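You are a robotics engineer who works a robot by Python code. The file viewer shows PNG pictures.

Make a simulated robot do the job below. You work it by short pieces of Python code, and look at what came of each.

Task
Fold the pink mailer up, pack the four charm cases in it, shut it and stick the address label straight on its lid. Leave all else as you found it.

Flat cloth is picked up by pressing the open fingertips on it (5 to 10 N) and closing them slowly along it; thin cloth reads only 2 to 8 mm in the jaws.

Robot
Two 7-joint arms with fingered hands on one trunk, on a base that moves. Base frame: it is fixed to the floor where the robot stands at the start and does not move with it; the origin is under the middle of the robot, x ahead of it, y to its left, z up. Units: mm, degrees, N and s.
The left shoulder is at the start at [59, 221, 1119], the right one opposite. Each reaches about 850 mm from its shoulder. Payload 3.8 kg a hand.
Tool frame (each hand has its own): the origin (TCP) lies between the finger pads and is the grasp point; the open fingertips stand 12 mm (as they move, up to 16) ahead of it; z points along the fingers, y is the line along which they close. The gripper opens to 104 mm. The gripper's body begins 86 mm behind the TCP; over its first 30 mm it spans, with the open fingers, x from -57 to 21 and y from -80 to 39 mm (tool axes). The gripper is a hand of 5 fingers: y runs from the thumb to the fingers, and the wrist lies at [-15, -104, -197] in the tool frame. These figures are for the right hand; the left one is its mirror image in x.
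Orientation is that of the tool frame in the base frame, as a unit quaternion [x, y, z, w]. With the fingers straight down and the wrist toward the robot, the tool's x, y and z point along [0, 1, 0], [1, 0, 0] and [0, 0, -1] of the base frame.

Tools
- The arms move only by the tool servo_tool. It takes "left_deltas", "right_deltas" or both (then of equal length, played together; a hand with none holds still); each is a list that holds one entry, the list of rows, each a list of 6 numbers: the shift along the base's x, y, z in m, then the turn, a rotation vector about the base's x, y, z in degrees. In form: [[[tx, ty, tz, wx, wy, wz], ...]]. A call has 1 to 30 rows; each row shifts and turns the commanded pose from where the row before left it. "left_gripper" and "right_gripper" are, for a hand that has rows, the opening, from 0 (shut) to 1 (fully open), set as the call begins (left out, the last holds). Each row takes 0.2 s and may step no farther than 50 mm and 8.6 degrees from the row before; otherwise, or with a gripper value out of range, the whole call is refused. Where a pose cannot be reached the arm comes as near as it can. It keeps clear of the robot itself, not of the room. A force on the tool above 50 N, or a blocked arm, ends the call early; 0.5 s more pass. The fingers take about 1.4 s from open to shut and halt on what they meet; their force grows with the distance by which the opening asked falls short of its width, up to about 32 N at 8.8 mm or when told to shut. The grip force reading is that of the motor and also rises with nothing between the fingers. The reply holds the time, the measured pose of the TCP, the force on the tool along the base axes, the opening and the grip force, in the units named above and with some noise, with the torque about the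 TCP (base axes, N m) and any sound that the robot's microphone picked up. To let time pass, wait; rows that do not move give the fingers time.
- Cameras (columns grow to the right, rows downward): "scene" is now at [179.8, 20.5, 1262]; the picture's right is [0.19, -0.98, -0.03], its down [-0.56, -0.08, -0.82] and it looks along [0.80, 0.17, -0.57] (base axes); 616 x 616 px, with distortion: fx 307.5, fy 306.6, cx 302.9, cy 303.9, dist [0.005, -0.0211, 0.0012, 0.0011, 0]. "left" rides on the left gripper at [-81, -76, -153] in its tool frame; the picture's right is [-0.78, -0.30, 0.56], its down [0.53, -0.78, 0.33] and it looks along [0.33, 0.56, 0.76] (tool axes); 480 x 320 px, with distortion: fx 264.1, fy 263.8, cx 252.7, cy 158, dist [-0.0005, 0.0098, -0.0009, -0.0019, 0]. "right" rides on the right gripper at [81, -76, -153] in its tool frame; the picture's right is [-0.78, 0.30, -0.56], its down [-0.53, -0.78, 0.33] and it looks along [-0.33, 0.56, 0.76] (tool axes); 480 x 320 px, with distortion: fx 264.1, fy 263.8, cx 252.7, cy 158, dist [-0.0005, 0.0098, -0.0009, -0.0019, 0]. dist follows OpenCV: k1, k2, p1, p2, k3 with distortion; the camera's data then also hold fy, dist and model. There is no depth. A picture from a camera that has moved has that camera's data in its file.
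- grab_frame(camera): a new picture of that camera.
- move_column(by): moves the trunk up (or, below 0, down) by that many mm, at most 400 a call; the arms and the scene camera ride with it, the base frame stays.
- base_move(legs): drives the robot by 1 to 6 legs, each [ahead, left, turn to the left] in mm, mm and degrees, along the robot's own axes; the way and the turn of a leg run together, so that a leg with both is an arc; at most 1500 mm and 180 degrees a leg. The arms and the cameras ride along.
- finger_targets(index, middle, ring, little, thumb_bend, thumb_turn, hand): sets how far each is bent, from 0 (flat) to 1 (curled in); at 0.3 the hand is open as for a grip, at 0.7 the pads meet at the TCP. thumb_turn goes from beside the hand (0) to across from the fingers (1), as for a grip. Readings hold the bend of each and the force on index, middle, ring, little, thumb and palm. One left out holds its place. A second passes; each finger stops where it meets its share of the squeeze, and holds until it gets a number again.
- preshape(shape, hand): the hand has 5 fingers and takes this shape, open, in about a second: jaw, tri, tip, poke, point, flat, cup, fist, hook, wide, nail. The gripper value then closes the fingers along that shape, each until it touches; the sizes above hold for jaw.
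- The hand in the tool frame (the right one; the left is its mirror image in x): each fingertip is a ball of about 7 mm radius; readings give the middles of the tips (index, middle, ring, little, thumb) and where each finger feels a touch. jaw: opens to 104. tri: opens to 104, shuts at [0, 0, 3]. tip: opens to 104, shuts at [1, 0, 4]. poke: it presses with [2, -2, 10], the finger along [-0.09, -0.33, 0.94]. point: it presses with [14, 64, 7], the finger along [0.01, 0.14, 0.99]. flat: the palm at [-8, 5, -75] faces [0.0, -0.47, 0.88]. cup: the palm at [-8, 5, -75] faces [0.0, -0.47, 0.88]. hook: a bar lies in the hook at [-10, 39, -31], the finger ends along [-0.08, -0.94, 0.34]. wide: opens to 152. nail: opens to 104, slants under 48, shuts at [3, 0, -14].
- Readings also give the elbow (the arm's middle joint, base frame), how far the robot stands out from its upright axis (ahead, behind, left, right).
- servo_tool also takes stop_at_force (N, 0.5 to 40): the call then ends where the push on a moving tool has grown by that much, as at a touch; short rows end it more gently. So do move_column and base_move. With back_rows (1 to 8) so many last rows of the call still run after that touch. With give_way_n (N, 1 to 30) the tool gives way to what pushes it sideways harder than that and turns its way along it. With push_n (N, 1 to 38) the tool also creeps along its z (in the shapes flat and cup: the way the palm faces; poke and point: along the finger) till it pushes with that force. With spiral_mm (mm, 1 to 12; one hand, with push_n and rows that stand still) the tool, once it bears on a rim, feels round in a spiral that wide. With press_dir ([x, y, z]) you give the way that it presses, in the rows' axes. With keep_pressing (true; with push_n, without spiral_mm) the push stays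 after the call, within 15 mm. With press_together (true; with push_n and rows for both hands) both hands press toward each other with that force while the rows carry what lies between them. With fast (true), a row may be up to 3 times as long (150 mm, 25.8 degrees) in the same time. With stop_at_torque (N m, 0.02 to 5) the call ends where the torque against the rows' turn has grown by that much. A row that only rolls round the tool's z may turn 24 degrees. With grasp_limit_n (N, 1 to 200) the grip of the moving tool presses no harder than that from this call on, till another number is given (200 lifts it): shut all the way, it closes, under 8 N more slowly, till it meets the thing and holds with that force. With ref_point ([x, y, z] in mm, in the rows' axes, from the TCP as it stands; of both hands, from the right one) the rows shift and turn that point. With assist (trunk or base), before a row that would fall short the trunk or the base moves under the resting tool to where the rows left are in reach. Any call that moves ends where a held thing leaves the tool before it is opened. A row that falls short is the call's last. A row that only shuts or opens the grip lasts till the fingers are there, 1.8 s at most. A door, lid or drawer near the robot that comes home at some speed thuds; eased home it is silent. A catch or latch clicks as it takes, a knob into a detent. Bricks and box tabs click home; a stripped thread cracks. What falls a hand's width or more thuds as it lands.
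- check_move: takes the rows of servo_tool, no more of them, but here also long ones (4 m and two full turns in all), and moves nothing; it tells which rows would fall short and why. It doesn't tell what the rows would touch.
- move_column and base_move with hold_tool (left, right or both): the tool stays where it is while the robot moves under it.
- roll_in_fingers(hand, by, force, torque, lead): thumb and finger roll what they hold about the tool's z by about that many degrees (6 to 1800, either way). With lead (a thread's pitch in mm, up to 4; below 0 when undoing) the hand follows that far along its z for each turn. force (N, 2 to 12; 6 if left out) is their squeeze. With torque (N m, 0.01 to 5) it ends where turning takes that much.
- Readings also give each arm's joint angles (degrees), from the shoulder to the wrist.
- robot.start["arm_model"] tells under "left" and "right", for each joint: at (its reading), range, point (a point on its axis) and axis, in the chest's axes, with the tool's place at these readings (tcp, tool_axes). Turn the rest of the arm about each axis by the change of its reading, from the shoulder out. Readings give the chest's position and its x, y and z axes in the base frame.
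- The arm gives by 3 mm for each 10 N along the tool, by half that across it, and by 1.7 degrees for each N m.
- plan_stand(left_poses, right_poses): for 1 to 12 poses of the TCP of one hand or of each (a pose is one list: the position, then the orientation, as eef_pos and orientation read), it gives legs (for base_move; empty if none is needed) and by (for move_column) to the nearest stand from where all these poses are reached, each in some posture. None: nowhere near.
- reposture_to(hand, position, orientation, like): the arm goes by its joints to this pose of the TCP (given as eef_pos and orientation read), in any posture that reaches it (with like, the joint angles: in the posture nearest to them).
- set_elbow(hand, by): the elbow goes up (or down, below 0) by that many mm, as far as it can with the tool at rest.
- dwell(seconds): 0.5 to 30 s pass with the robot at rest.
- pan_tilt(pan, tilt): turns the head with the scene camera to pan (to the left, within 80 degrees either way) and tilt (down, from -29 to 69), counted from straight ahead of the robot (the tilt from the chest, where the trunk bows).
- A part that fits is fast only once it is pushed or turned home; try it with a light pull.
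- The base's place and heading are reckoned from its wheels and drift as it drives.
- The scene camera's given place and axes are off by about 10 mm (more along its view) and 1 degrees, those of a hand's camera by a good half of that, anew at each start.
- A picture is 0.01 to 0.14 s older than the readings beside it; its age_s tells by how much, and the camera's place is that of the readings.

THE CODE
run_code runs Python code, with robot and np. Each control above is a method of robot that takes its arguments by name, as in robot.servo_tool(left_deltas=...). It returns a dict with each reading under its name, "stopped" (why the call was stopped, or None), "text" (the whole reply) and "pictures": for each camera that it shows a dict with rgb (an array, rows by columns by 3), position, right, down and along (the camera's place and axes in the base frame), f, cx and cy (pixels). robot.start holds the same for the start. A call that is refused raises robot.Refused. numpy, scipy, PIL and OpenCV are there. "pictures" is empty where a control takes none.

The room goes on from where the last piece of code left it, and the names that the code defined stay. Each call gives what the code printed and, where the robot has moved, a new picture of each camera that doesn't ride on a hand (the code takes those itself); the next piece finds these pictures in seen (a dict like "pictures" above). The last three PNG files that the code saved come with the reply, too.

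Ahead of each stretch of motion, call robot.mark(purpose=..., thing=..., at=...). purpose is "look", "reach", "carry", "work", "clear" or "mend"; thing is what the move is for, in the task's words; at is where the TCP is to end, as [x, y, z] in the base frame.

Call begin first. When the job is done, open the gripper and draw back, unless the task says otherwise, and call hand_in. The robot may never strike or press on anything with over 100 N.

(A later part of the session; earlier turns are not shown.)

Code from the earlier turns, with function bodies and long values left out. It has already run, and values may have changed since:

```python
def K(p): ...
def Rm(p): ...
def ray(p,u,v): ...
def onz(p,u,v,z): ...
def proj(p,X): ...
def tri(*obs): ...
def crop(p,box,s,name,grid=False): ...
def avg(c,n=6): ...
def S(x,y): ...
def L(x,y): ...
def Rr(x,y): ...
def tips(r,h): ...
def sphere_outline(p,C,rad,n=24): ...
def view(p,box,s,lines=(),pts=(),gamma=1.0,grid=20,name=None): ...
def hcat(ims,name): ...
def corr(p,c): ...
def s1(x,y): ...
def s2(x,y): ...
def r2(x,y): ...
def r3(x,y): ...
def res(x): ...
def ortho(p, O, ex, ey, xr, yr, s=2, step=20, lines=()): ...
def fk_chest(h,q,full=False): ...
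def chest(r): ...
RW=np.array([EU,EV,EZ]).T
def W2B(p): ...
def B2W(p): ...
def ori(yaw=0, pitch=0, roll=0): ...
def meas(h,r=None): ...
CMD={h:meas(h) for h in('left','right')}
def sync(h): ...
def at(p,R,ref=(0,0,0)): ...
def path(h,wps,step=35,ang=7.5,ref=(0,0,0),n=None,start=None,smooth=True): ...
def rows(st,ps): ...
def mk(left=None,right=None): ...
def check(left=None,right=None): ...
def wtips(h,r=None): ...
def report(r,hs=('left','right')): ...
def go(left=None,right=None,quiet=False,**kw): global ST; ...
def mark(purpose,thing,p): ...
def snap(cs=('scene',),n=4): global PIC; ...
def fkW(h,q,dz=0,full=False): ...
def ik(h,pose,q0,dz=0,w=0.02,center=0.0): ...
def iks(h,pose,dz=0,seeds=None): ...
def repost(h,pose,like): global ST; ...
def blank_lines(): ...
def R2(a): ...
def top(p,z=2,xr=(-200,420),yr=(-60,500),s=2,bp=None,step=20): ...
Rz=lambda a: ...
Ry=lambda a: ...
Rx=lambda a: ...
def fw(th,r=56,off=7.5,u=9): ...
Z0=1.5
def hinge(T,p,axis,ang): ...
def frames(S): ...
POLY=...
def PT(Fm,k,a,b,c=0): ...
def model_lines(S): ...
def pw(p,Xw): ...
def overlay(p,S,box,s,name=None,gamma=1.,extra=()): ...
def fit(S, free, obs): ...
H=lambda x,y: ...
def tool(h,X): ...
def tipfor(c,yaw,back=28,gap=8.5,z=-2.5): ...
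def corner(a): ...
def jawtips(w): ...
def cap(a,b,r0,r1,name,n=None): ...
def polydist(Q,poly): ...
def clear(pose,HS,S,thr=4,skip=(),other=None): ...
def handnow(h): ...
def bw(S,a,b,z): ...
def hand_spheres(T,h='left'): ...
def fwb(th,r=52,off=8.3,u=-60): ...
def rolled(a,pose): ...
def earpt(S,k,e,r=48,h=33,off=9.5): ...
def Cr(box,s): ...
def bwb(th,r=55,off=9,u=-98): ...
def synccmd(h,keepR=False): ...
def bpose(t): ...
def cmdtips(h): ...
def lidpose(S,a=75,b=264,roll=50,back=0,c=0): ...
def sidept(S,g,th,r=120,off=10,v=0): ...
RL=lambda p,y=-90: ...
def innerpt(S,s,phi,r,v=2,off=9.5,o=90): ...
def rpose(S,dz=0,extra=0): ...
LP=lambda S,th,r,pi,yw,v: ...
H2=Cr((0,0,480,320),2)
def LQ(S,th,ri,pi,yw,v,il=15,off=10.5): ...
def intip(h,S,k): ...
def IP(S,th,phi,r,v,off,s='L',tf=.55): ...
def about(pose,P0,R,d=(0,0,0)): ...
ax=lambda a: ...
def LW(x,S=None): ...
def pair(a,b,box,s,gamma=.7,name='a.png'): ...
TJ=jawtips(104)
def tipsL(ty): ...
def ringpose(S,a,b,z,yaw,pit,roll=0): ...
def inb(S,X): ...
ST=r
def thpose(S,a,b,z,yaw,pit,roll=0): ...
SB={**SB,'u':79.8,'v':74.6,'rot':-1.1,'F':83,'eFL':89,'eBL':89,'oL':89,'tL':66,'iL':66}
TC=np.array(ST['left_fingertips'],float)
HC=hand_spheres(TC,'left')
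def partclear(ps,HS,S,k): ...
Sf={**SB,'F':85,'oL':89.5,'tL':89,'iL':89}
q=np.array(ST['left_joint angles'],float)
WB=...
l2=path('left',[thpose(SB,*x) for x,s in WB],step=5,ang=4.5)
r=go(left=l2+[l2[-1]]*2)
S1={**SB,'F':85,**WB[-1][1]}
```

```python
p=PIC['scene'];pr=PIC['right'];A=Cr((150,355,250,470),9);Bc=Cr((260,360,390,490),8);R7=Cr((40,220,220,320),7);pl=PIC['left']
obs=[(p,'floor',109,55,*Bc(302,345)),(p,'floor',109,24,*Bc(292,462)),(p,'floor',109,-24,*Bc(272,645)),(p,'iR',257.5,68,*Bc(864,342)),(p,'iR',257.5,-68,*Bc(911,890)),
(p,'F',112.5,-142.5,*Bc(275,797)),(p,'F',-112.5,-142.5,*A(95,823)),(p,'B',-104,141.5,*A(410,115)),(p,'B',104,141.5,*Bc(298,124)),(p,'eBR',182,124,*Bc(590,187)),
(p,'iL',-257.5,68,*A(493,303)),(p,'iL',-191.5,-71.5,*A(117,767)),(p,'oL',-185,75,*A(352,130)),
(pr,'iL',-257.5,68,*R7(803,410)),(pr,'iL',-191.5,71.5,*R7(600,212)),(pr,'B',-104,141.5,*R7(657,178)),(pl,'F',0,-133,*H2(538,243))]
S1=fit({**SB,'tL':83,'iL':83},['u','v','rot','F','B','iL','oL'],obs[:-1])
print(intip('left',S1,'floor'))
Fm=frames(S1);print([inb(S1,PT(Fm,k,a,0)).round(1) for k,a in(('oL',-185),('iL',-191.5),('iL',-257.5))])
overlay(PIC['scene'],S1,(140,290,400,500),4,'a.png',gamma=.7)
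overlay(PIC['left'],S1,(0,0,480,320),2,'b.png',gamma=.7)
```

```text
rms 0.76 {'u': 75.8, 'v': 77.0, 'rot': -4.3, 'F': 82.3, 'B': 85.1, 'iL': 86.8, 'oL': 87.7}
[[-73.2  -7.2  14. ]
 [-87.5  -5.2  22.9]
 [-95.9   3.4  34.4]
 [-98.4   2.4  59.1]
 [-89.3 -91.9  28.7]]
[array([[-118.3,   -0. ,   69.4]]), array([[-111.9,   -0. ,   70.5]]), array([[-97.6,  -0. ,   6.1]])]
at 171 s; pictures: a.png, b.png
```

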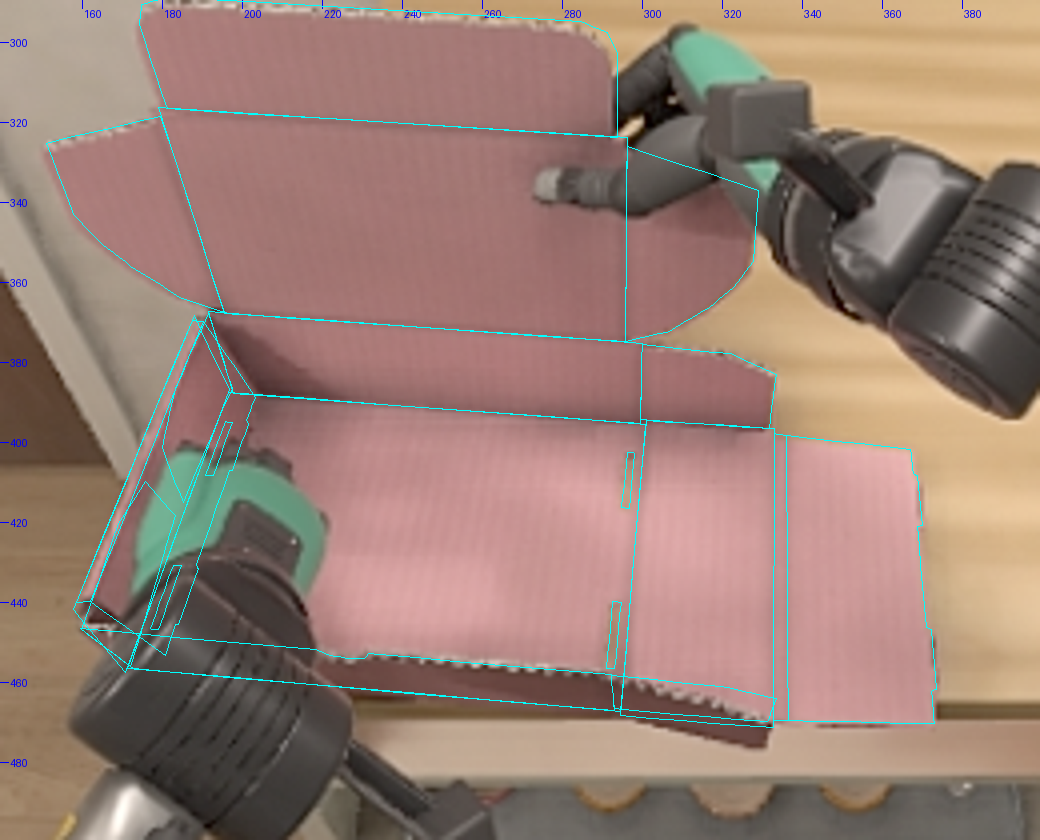

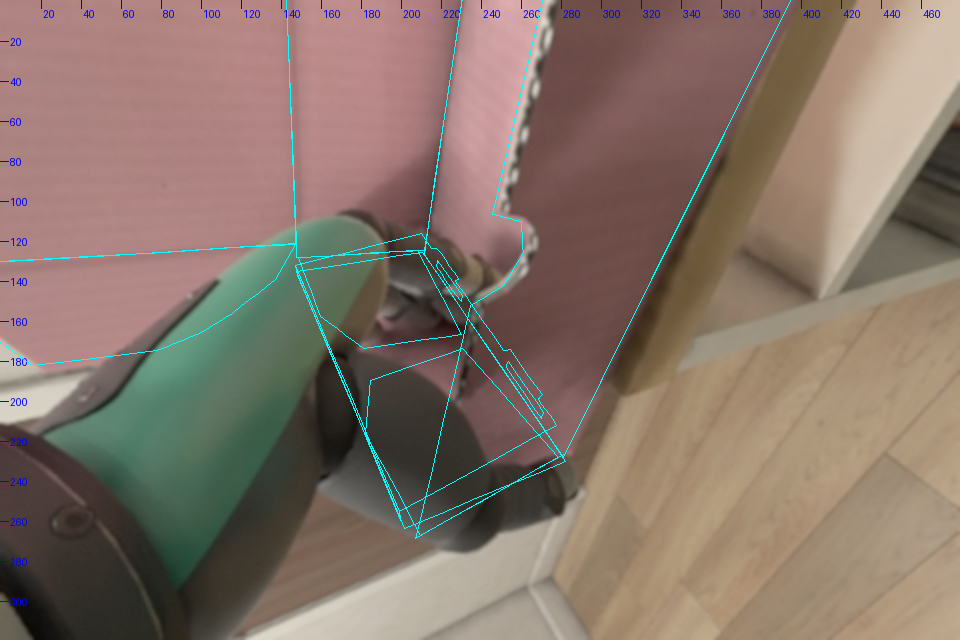

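```python
SB={**S1,'tL':85,'iL':85}
TC=np.array(ST['left_fingertips'],float)
print(partclear(meas('left'),hand_spheres(TC,'left'),SB,'iL'), inb(SB,CMD['left'][0]+TJ@CMD['left'][1].T).round(1))
HJo=hand_spheres(TJ,'left')
q=np.array(ST['left_joint angles'],float)
WC=[(-96.5,4,34,-24,-9,34),(-97,4,32,-38,-6,26),(-97,5,30,-55,-3,15),(-97,6,28,-72,0,6),(-96,8,27,-88,2,0)]
for x in WC:
    ps=ringpose(SB,*x);q,e=ik('left',ps,q,0,w=.002,center=1.)
    print(x,inb(SB,ps[0]+TJ@ps[1].T).round().tolist(),'\n   iL',{str(k):v for k,v in partclear(ps,HJo,SB,'iL').items()},clear(ps,HJo,SB,thr=7,skip=('iL',),other=(meas('right'),handnow('right'))),q.round(),round(e,1))
```

```text
{np.str_('little'): 11.4, np.str_('littletip'): 2.9, np.str_('middletip'): 5.8, np.str_('ringtip'): 0.0} [[ -74.    -8.1   14.2]
 [ -87.9   -4.2   23.4]
 [ -98.5    0.9   36.3]
 [ -99.1    2.1   60.7]
 [ -98.5 -122.4   37.7]]
(-96.5, 4, 34, -24, -9, 34) [[-73.0, -8.0, 12.0], [-86.0, -2.0, 21.0], [-97.0, 4.0, 33.0], [-98.0, 5.0, 58.0], [-116.0, -118.0, 31.0]] 
   iL {'little': 10.4, 'littletip': 2.7, 'middletip': 6.5, 'ringtip': -0.9} {'floor': ('indextip', 4.4), 'table': ('indextip', 6.7)} [-13.  38. -35. 125. -20. -73.  16.] 0.0
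(-97, 4, 32, -38, -6, 26) [[-75.0, -15.0, 14.0], [-87.0, -5.0, 21.0], [-97.0, 4.0, 31.0], [-102.0, 6.0, 55.0], [-148.0, -108.0, 28.0]] 
   iL {'little': 3.1, 'littletip': -1.3, 'middletip': 5.5, 'ring': 9.8, 'ringtip': -1.8} {'floor': ('indextip', 6.2), 'eBL': ('littletip', 4.0), 'tL': ('little', 4.0)} [  3.  67. -52. 128.  -0. -52.  28.] 0.0
(-97, 5, 30, -55, -3, 15) [[-80.0, -22.0, 18.0], [-89.0, -8.0, 21.0], [-97.0, 5.0, 29.0], [-104.0, 12.0, 52.0], [-179.0, -87.0, 25.0]] 
   iL {'little': -4.8, 'littletip': -4.5, 'middletip': 3.7, 'ring': 6.1, 'ringtip': -2.2} {'eBL': ('littletip', 0.3), 'oL': ('little', 1.7), 'tL': ('little', -4.8)} [ 11.  77. -54. 120.  42. -26.  -8.] 0.0
(-97, 6, 28, -72, 0, 6) [[-88.0, -26.0, 21.0], [-93.0, -10.0, 22.0], [-97.0, 6.0, 27.0], [-104.0, 17.0, 48.0], [-203.0, -57.0, 21.0]] 
   iL {'index': 1.6, 'indextip': 5.2, 'little': -8.0, 'littletip': -7.5, 'middle': 4.7, 'middletip': 0.2, 'ring': -0.3, 'ringtip': -2.6} {'eFL': ('index', 2.9), 'eBL': ('little', -3.5), 'oL': ('little', -4.0), 'tL': ('little', -5.9)} [  2.  67. -31. 105.  92. -45. -69.] 0.0
(-96, 8, 27, -88, 2, 0) [[-96.0, -26.0, 23.0], [-96.0, -9.0, 22.0], [-96.0, 8.0, 26.0], [-100.0, 23.0, 45.0], [-215.0, -24.0, 19.0]] 
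   iL {'index': -7.6, 'indextip': -2.2, 'little': -8.1, 'littletip': -5.5, 'middle': -0.5, 'middletip': -3.0, 'ring': -2.9, 'ringtip': -1.9} {'eFL': ('index', -5.2), 'eBL': ('little', -5.2), 'oL': ('little', -4.2), 'tL': ('little', -8.8)} [ 17.  58. -37.  89.  99. -68. -87.] 0.0
at 171 s; pictures: none, as the robot has not moved
```

```python
q=np.array(ST['left_joint angles'],float)
WC=[(-96.5,3,35,-25,-12,34),(-96,3,35,-39,-15,28),(-95.5,4,34,-55,-18,20),(-95,6,33,-72,-19,10),(-93,8,32,-88,-18,0)]
for x in WC:
    ps=ringpose(SB,*x);q,e=ik('left',ps,q,0,w=.002,center=1.)
    print(x,inb(SB,ps[0]+TJ@ps[1].T).round().tolist(),'\n   iL',{str(k):v for k,v in partclear(ps,HJo,SB,'iL').items()},clear(ps,HJo,SB,thr=7,skip=('iL',),other=(meas('right'),handnow('right'))),q.round(),round(e,1))
Sf={**SB,'oL':90,'tL':90,'iL':90}
for w,pit,S_ in[(60,-12,SB),(30,-6,SB),(9,-2,Sf)]:
    T=jawtips(w);R=ori(-90+SB['rot'],pit,0);ps=at(bw(SB,-95.5 if w>10 else -101,-8,27+Z0),R,T[1]);Hs=hand_spheres(T,'left')
    print(w,inb(SB,ps[0]).round(1),inb(SB,ps[0]+T@R.T).round().tolist(),{str(k):v for k,v in partclear(ps,Hs,S_,'iL').items()},clear(ps,Hs,S_,thr=7,skip=('iL',)))
```

```text
(-96.5, 3, 35, -25, -12, 34) [[-73.0, -10.0, 13.0], [-86.0, -4.0, 22.0], [-97.0, 3.0, 34.0], [-98.0, 5.0, 59.0], [-114.0, -119.0, 37.0]] 
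   iL {'little': 11.3, 'littletip': 3.3, 'middletip': 6.6, 'ringtip': -0.7} {'floor': ('indextip', 5.4)} [-15.  32. -31. 125. -20. -75.   9.] 0.0
(-96, 3, 35, -39, -15, 28) [[-75.0, -16.0, 16.0], [-87.0, -7.0, 23.0], [-96.0, 3.0, 34.0], [-98.0, 7.0, 58.0], [-140.0, -112.0, 46.0]] 
   iL {'little': 9.0, 'littletip': 2.8, 'middletip': 6.4, 'ringtip': -0.2} {} [  4.  59. -50. 128.   4. -68.  19.] 0.0
(-95.5, 4, 34, -55, -18, 20) [[-79.0, -23.0, 20.0], [-89.0, -9.0, 24.0], [-96.0, 4.0, 33.0], [-98.0, 12.0, 56.0], [-168.0, -93.0, 56.0]] 
   iL {'little': 7.3, 'littletip': 3.0, 'middletip': 4.7, 'ringtip': 0.1} {} [ 15.  69. -54. 126.  29. -55.   1.] 0.0
(-95, 6, 33, -72, -19, 10) [[-87.0, -26.0, 24.0], [-92.0, -10.0, 26.0], [-95.0, 6.0, 33.0], [-96.0, 18.0, 54.0], [-194.0, -62.0, 63.0]] 
   iL {'indextip': 6.8, 'little': 7.0, 'littletip': 4.4, 'middletip': 1.8, 'ring': 11.6, 'ringtip': 0.4} {} [ 24.  70. -54. 117.  61. -54. -34.] 0.0
(-93, 8, 32, -88, -18, 0) [[-94.0, -26.0, 29.0], [-95.0, -9.0, 28.0], [-93.0, 8.0, 32.0], [-91.0, 23.0, 51.0], [-207.0, -24.0, 65.0]] 
   iL {'index': 8.2, 'indextip': 0.9, 'little': 9.9, 'littletip': 8.5, 'middletip': -0.2, 'ringtip': 2.1} {} [ 39.  64. -63. 103.  82. -65. -61.] 0.0
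60 [[-131.2  -19.    37.4]] [[-96.0, -25.0, 26.0], [-96.0, -8.0, 26.0], [-94.0, 8.0, 30.0], [-92.0, 24.0, 42.0], [-169.0, -19.0, 42.0]] {'index': 11.9, 'indextip': -1.6, 'little': 11.9, 'littletip': 4.9, 'middletip': -1.4, 'ringtip': 0.5} {}
30 [[-117.2  -19.    32.2]] [[-96.0, -25.0, 26.0], [-96.0, -8.0, 26.0], [-95.0, 8.0, 30.0], [-94.0, 24.0, 42.0], [-140.0, -19.0, 31.0]] {'indextip': -1.5, 'littletip': 3.4, 'middletip': -1.4, 'ringtip': 0.2} {}
9 [[-112.5  -19.    30.3]] [[-101.0, -25.0, 26.0], [-101.0, -8.0, 26.0], [-101.0, 8.0, 30.0], [-101.0, 24.0, 42.0], [-125.0, -19.0, 28.0]] {'index': 11.9, 'indextip': -0.1, 'little': 9.2, 'littletip': 0.4, 'middletip': -0.0, 'ringtip': 0.6, 'thumbtip': 7.7} {'eFL': ('thumbtip', 3.2), 'eBL': ('littletip', 4.8), 'oL': ('thumbtip', 1.2)}
at 171 s; pictures: none, as the robot has not moved
```

```python
WC=[(-98.3,2,36,-25,-12,34),(-98,3,35,-39,-15,28),(-97.3,4,34,-55,-18,20),(-96.5,6,33,-72,-19,10),(-94.5,8,31,-88,-18,0)]
l2=path('left',[ringpose(SB,*x) for x in WC],step=10,ang=6.5);print(len(l2));check(left=l2)
mark('work','pink mailer: left side wall',l2[-1][0])
r=go(left=l2+[l2[-1]]*2,left_gripper=1)
print(np.array(r['right_mean force'])@RW,np.array(r['left_mean force'])@RW)
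snap(('scene','left','right'))
print(intip('left',SB,'floor'))
overlay(PIC['scene'],SB,(120,290,400,500),4,'a.png',gamma=.7)
overlay(PIC['left'],SB,(0,0,480,320),2,'b.png',gamma=.7)
overlay(PIC['right'],SB,(0,120,320,320),3,'c.png',gamma=.7)
```

```text
12
CHECK every row is in reach
left fingertips at the last pose, as now bent (base frame): [[474.0, 616.0, 880.0], [491.0, 619.0, 879.0], [507.0, 614.0, 882.0], [524.0, 615.0, 901.0], [469.0, 698.0, 907.0]]
t 174.5 stopped: None
  > left_mean force: [0.03, -1.73, 0.03]
  > left_touch: [-, [11.5, 54.6, 6.3], [29.1, 54.0, 4.1], -, -]
  > right_mean force: [0.17, 0.11, 2.53]
  > right_touch: [[7.1, 0.6, 4.0], [-9.3, -3.7, 1.9], [-25.9, -7.6, -0.6], -, [-0.2, -5.6, 2.7]]
  > left joints allow a turn about the tool's z of: [150.0, -140.0]
left W [-75.7  63.7  49.2] err [ 0.3 -2.7 -1.8] [ 0.2 -0.2  0.1] F [2.1 0.5 1.5] w 95.6 ff [0.1, 0.9, 0.6, 0.1, 0.1, 0.1] q [ 10  46 -22 103  64 -85 -68]
[-0.08718858  0.18275161  2.53      ] [ 1.71945498 -0.19306625  0.03      ]
[[ -94.2  -28.7   26.9]
 [ -94.7  -10.9   25.2]
 [ -95.7    5.    29. ]
 [ -95.3   20.5   48.1]
 [-206.7  -26.4   63.9]]
at 176 s; pictures: scene, a.png, b.png, c.png
```

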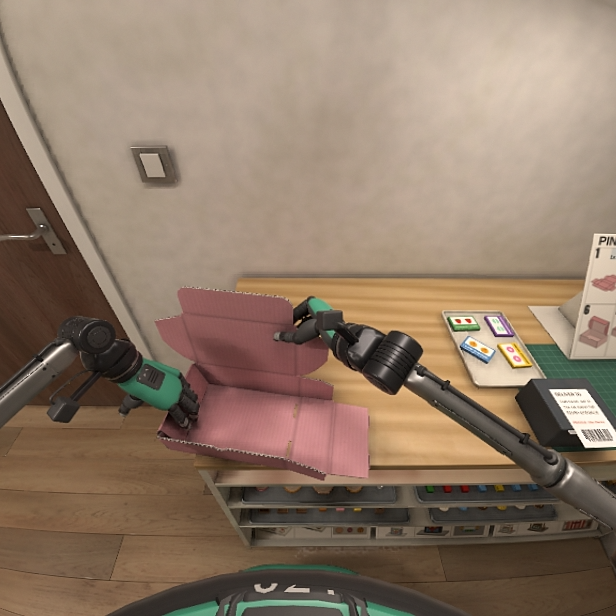

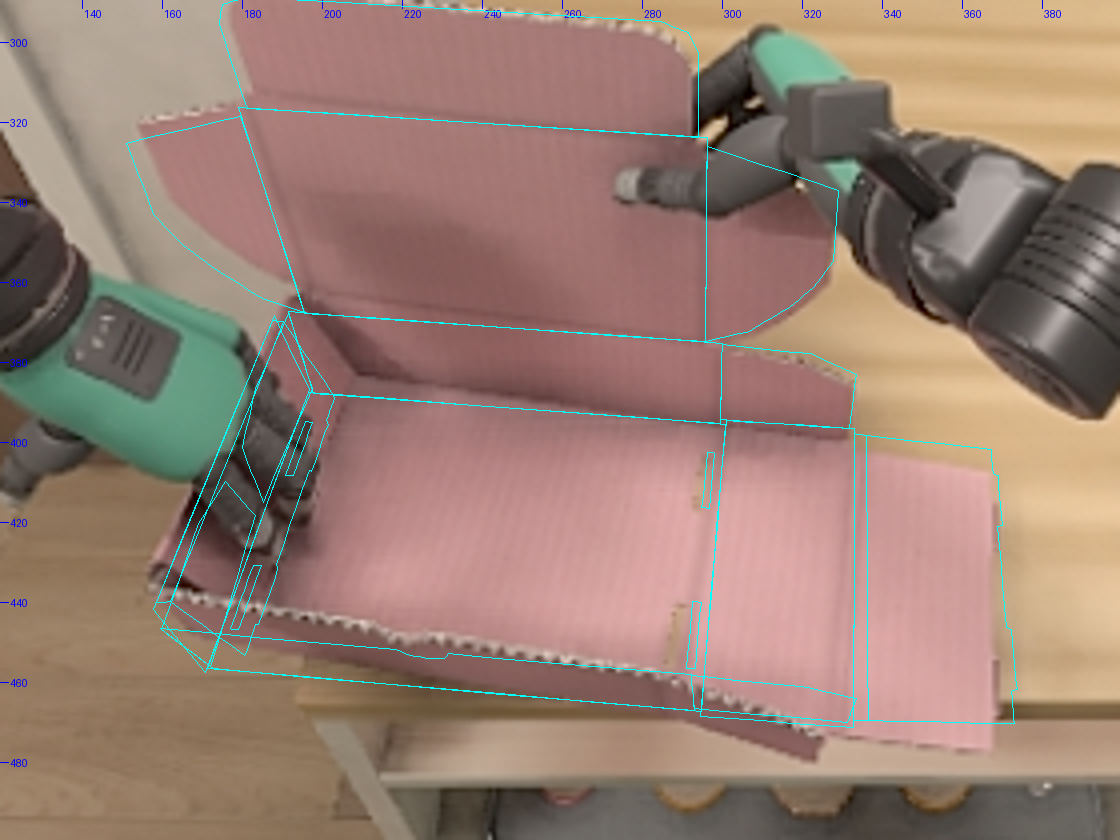

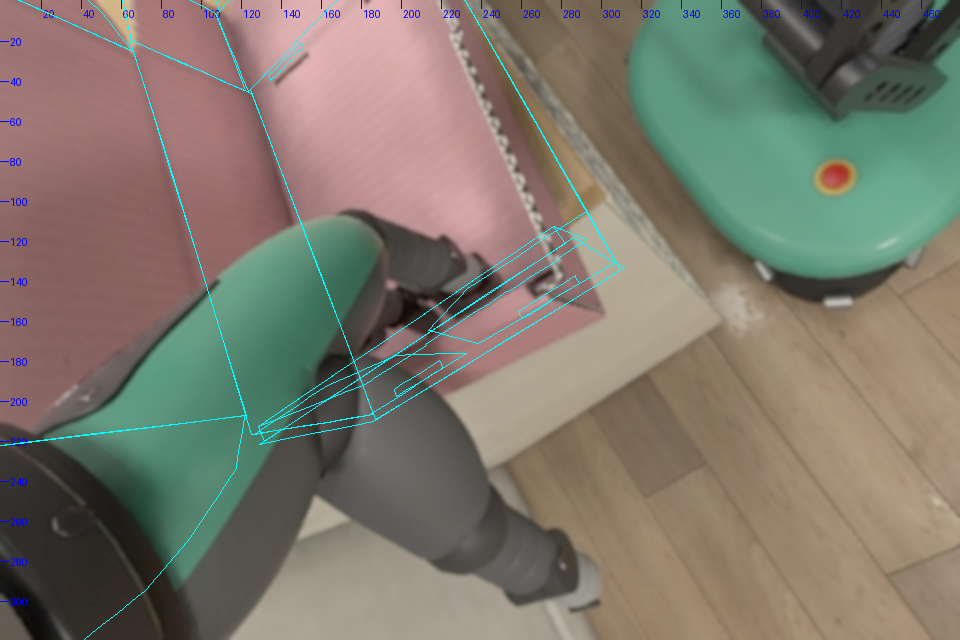

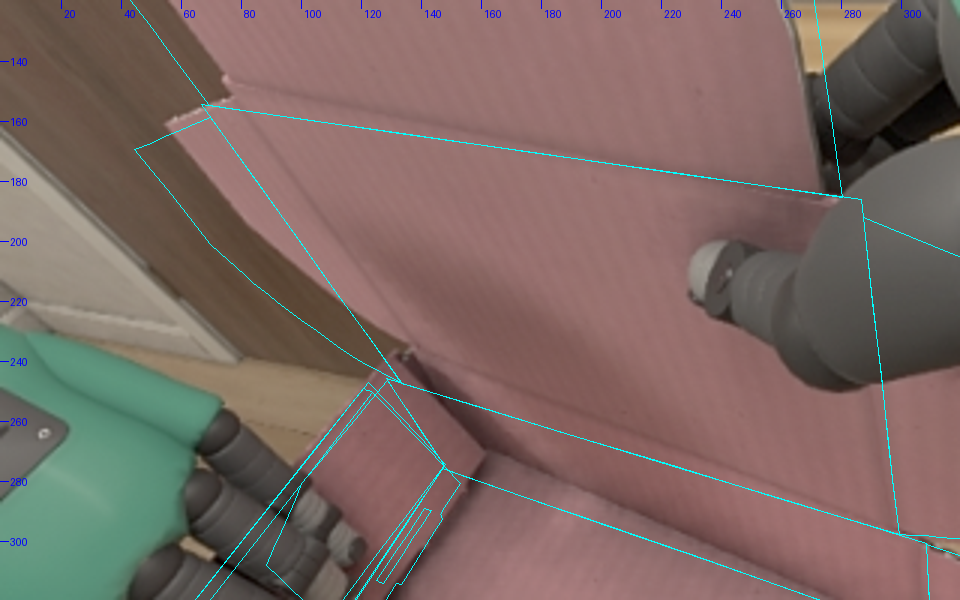

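```python
p=PIC['scene'];pr=PIC['right'];pl=PIC['left'];A=Cr((120,290,400,500),4);R3=Cr((0,120,320,320),3)
obs=[(p,'floor',109,55,*A(703,455)),(p,'floor',109,24,*A(697,511)),(p,'floor',109,-24,*A(681,603)),(p,'iR',257.5,68,*A(992,474)),(p,'iR',257.5,-68,*A(992,750)),
(p,'F',-112.5,-142.5,*A(150,588)),(p,'eBR',182,124,*A(856,381)),(p,'dL',-163,258,*A(139,124)),
(p,'iL',-257.5,68,*A(358,376)),(p,'iL',-191.5,-71.5,*A(160,566)),(p,'oL',-185,75,*A(288,299)),
(pr,'iL',-257.5,68,*R3(485,455)),(pr,'dL',-163,258,*R3(166,124)),(pl,'oL',-115.5,-75,*H2(605,314)),(pl,'F',-112.5,-142.5,*H2(557,284)),(pl,'oL',-185,-75,*H2(533,298))]
S1=fit({**SB,'tL':80,'iL':80},['u','v','rot','F','B','iL','oL'],obs)
print(intip('left',S1,'floor'))
Fm=frames(S1);print([inb(S1,PT(Fm,k,a,0)).round(1) for k,a in(('oL',-185),('iL',-191.5),('iL',-257.5))])
overlay(PIC['scene'],S1,(120,290,400,500),4,'a.png',gamma=.7)
overlay(PIC['left'],S1,(160,40,360,240),5,'b.png',gamma=.7)
```

```text
rms 1.25 {'u': 69.0, 'v': 85.9, 'rot': -9.0, 'F': 82.8, 'B': 87.6, 'iL': 83.9, 'oL': 90.4}
[[ -83.4  -44.1   26.9]
 [ -85.3  -26.4   25.3]
 [ -87.7  -10.5   29.1]
 [ -88.6    4.9   48.1]
 [-195.7  -51.    64. ]]
[array([[-115. ,   -0. ,   69.5]]), array([[-108.6,    0. ,   70.6]]), array([[-90.8,   0. ,   7. ]])]
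at 176 s; pictures: a.png, b.png
```

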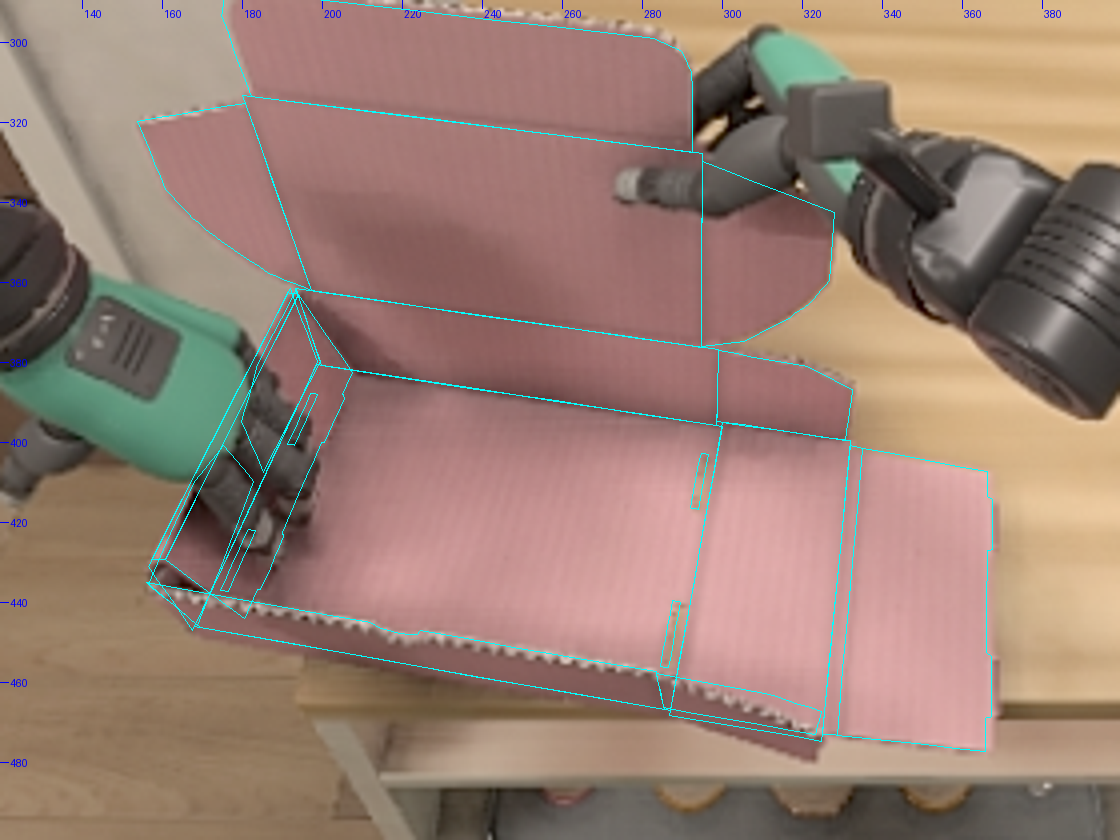

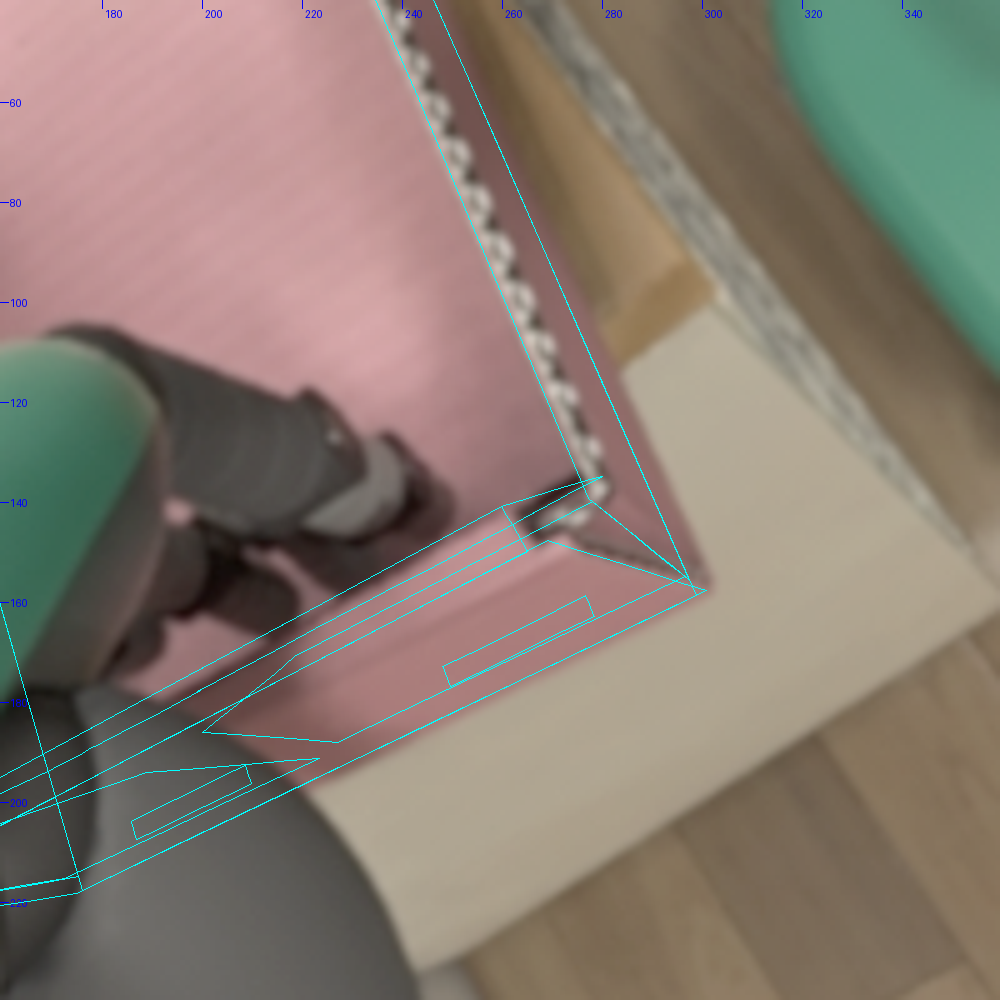

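```python
SB={**S1,'tL':82,'iL':82}
print(inb(SB,CMD['left'][0]).round(1))
ps=(bw(SB,-112.5,-35,29+Z0),ori(-90+SB['rot'],-3,0))
l2=path('left',[ps],n=5,smooth=False)
r=go(left=l2+[l2[-1]]*4,left_gripper=0,grasp_limit_n=200)
print(np.array(r['right_mean force'])@RW,np.array(r['left_mean force'])@RW, r['left_grasp_force'])
snap(('scene','left','right'))
print(intip('left',SB,'floor'))
S1={**SB,'tL':90,'iL':90,'oL':90}
overlay(PIC['scene'],S1,(120,290,400,500),4,'a.png',gamma=.7)
view(PIC['left'],(120,20,360,260),4,name='b.png',gamma=.7)
view(PIC['right'],(40,200,240,320),6,name='c.png',gamma=.7)
```

```text
[[-140.4  -42.    48.8]]
t 180.2 stopped: None
  > left_mean force: [-0.09, -0.62, 0.54]
  > left_touch: [[-5.7, 48.3, 1.4], -, -, -, -]
  > right_mean force: [-0.04, 0.08, 1.7]
  > right_touch: [[7.3, -0.2, 4.7], [-10.1, -4.1, 2.1], [-25.7, -7.6, -0.9], -, [0.3, -4.9, 2.5]]
  > left joints allow a turn about the tool's z of: [130.0, -130.0]
left W [-47.3  69.7  29. ] err [ 0.3  0.7 -1.5] [-0.2  0.1  0.3] F [ 0.2 -0.1  0.7] w 65.2 ff [0.6, 0.0, 0.0, 0.0, 0.0, 0.1] q [ 11  41 -20  92  76 -85 -84]
[-0.08448552 -0.0293632   1.7       ] [ 0.60324452 -0.16910367  0.54      ] 17.0
[[ -59.   -39.7   20.4]
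 [ -55.   -23.    19.5]
 [ -52.3   -7.    24. ]
 [ -69.     8.5   37.2]
 [-133.   -34.3   25.1]]
at 181 s; pictures: scene, a.png, b.png, c.png
```

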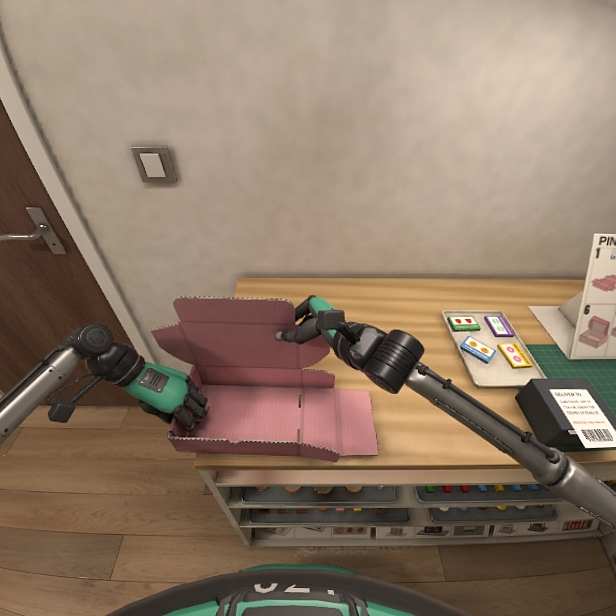

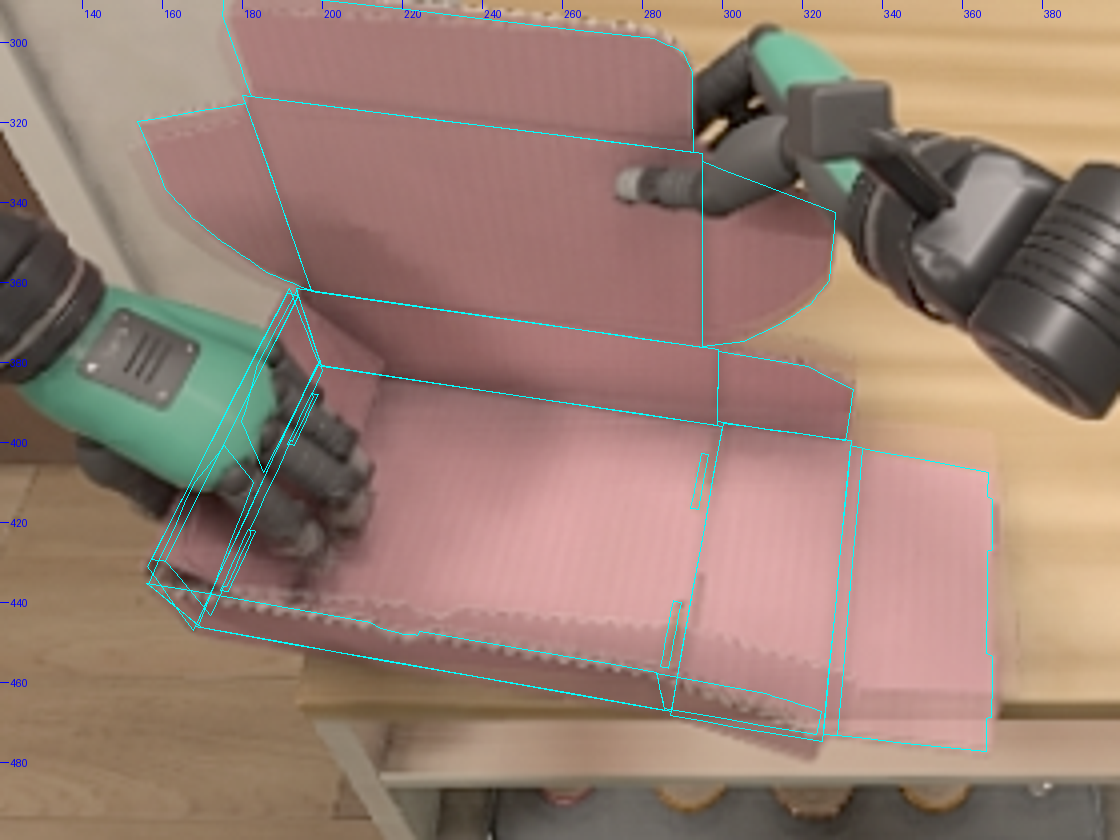

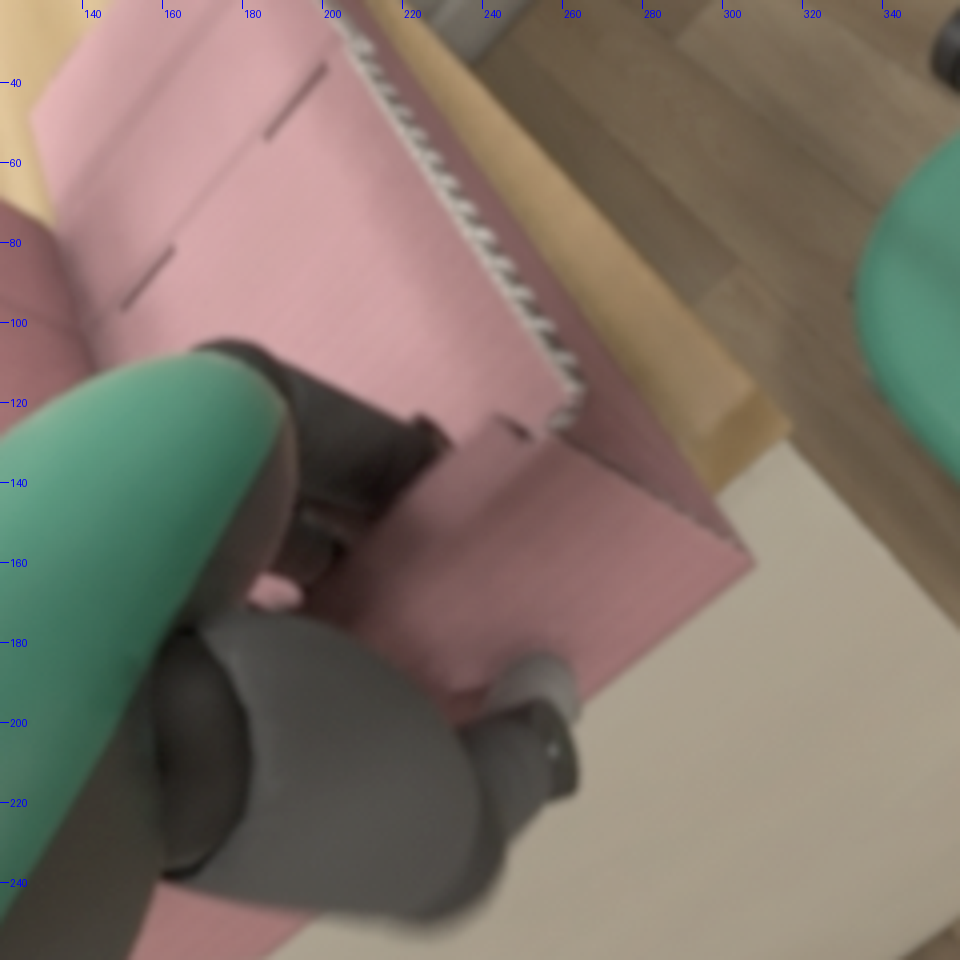

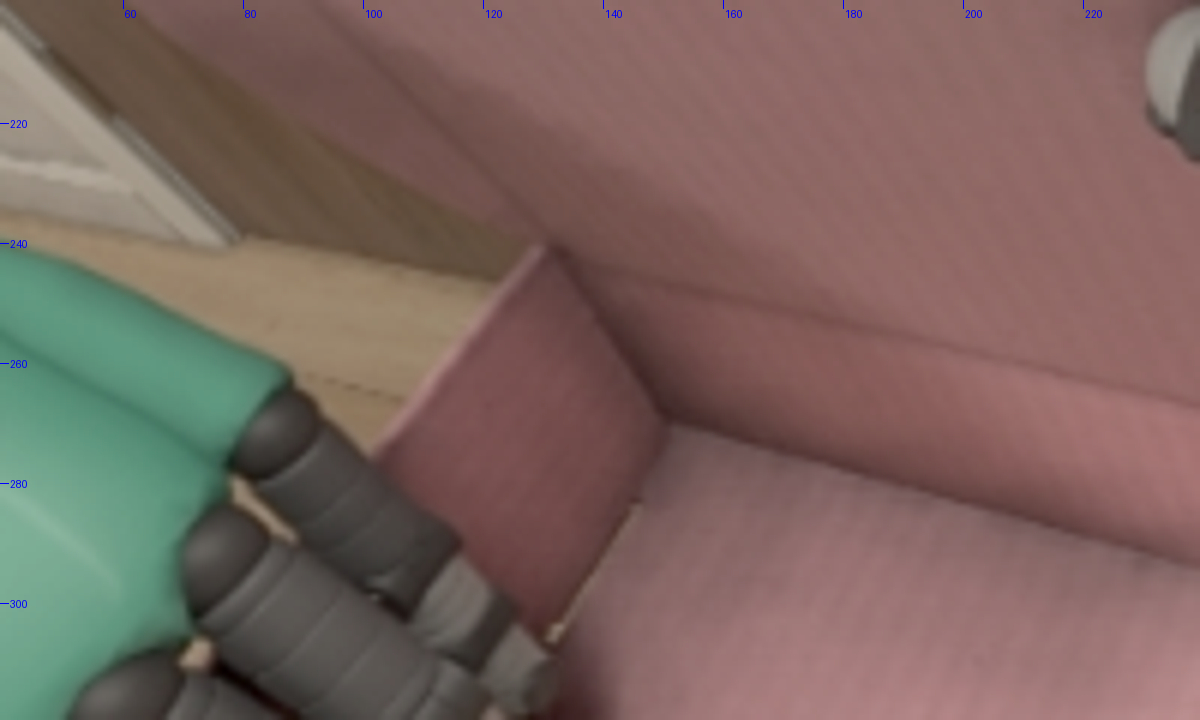

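```python
r=robot.dwell(seconds=.5);ST=r;report(r);print(r['left_grasp_force'],r['left_fingertips'],np.array(r['left_torque'])@RW)
snap(('scene','left','right'))
view(PIC['scene'],(140,290,400,480),4,name='a.png',gamma=.7)
view(PIC['left'],(120,20,360,260),4,name='b.png',gamma=.7)
view(PIC['right'],(40,200,240,320),6,name='c.png',gamma=.7)
```

```text
t 181.9 stopped: None
  > left_mean force: [-2.62, 4.79, -0.34]
  > left_touch: [[-6.3, 26.0, 3.6], [10.1, 24.4, 3.0], -, -, [-2.0, 15.8, -1.8]]
  > right_mean force: [1.74, -3.91, 3.67]
  > right_touch: [[5.2, -2.6, 4.1], [-10.2, -2.9, 2.0], [-28.3, -2.7, 0.4], [-42.2, -2.9, -13.1], [-0.4, -4.5, 2.3]]
left W [-49.3  67.5  29.1] err [-1.7 -1.4 -1.4] [-0.3  0.5  0.3] F [-5.  -2.5  0.3] w 20.3 ff [14.9, 3.1, 0.0, 0.1, 22.8, 0.0] q [ 11  41 -20  92  76 -85 -84]
right W [160.  158.4 193.3] err [ 3.5 -0.9  1.4] [ 0.5 -0.2  0.1] F [3.7 1.3 4.3] w 0.0 ff [10.9, 3.5, 5.6, 1.0, 19.5, 0.1] q [ 21  35 -48 115  16 -36  80]
31.8 [[-5.2, 30.2, 4.4], [11.0, 29.5, 3.3], [27.9, 39.8, 0.1], [43.1, 40.4, -12.0], [-3.8, 11.1, -1.5]] [0.00643978 0.04958356 0.02      ]
at 182 s; pictures: scene, a.png, b.png, c.png
```

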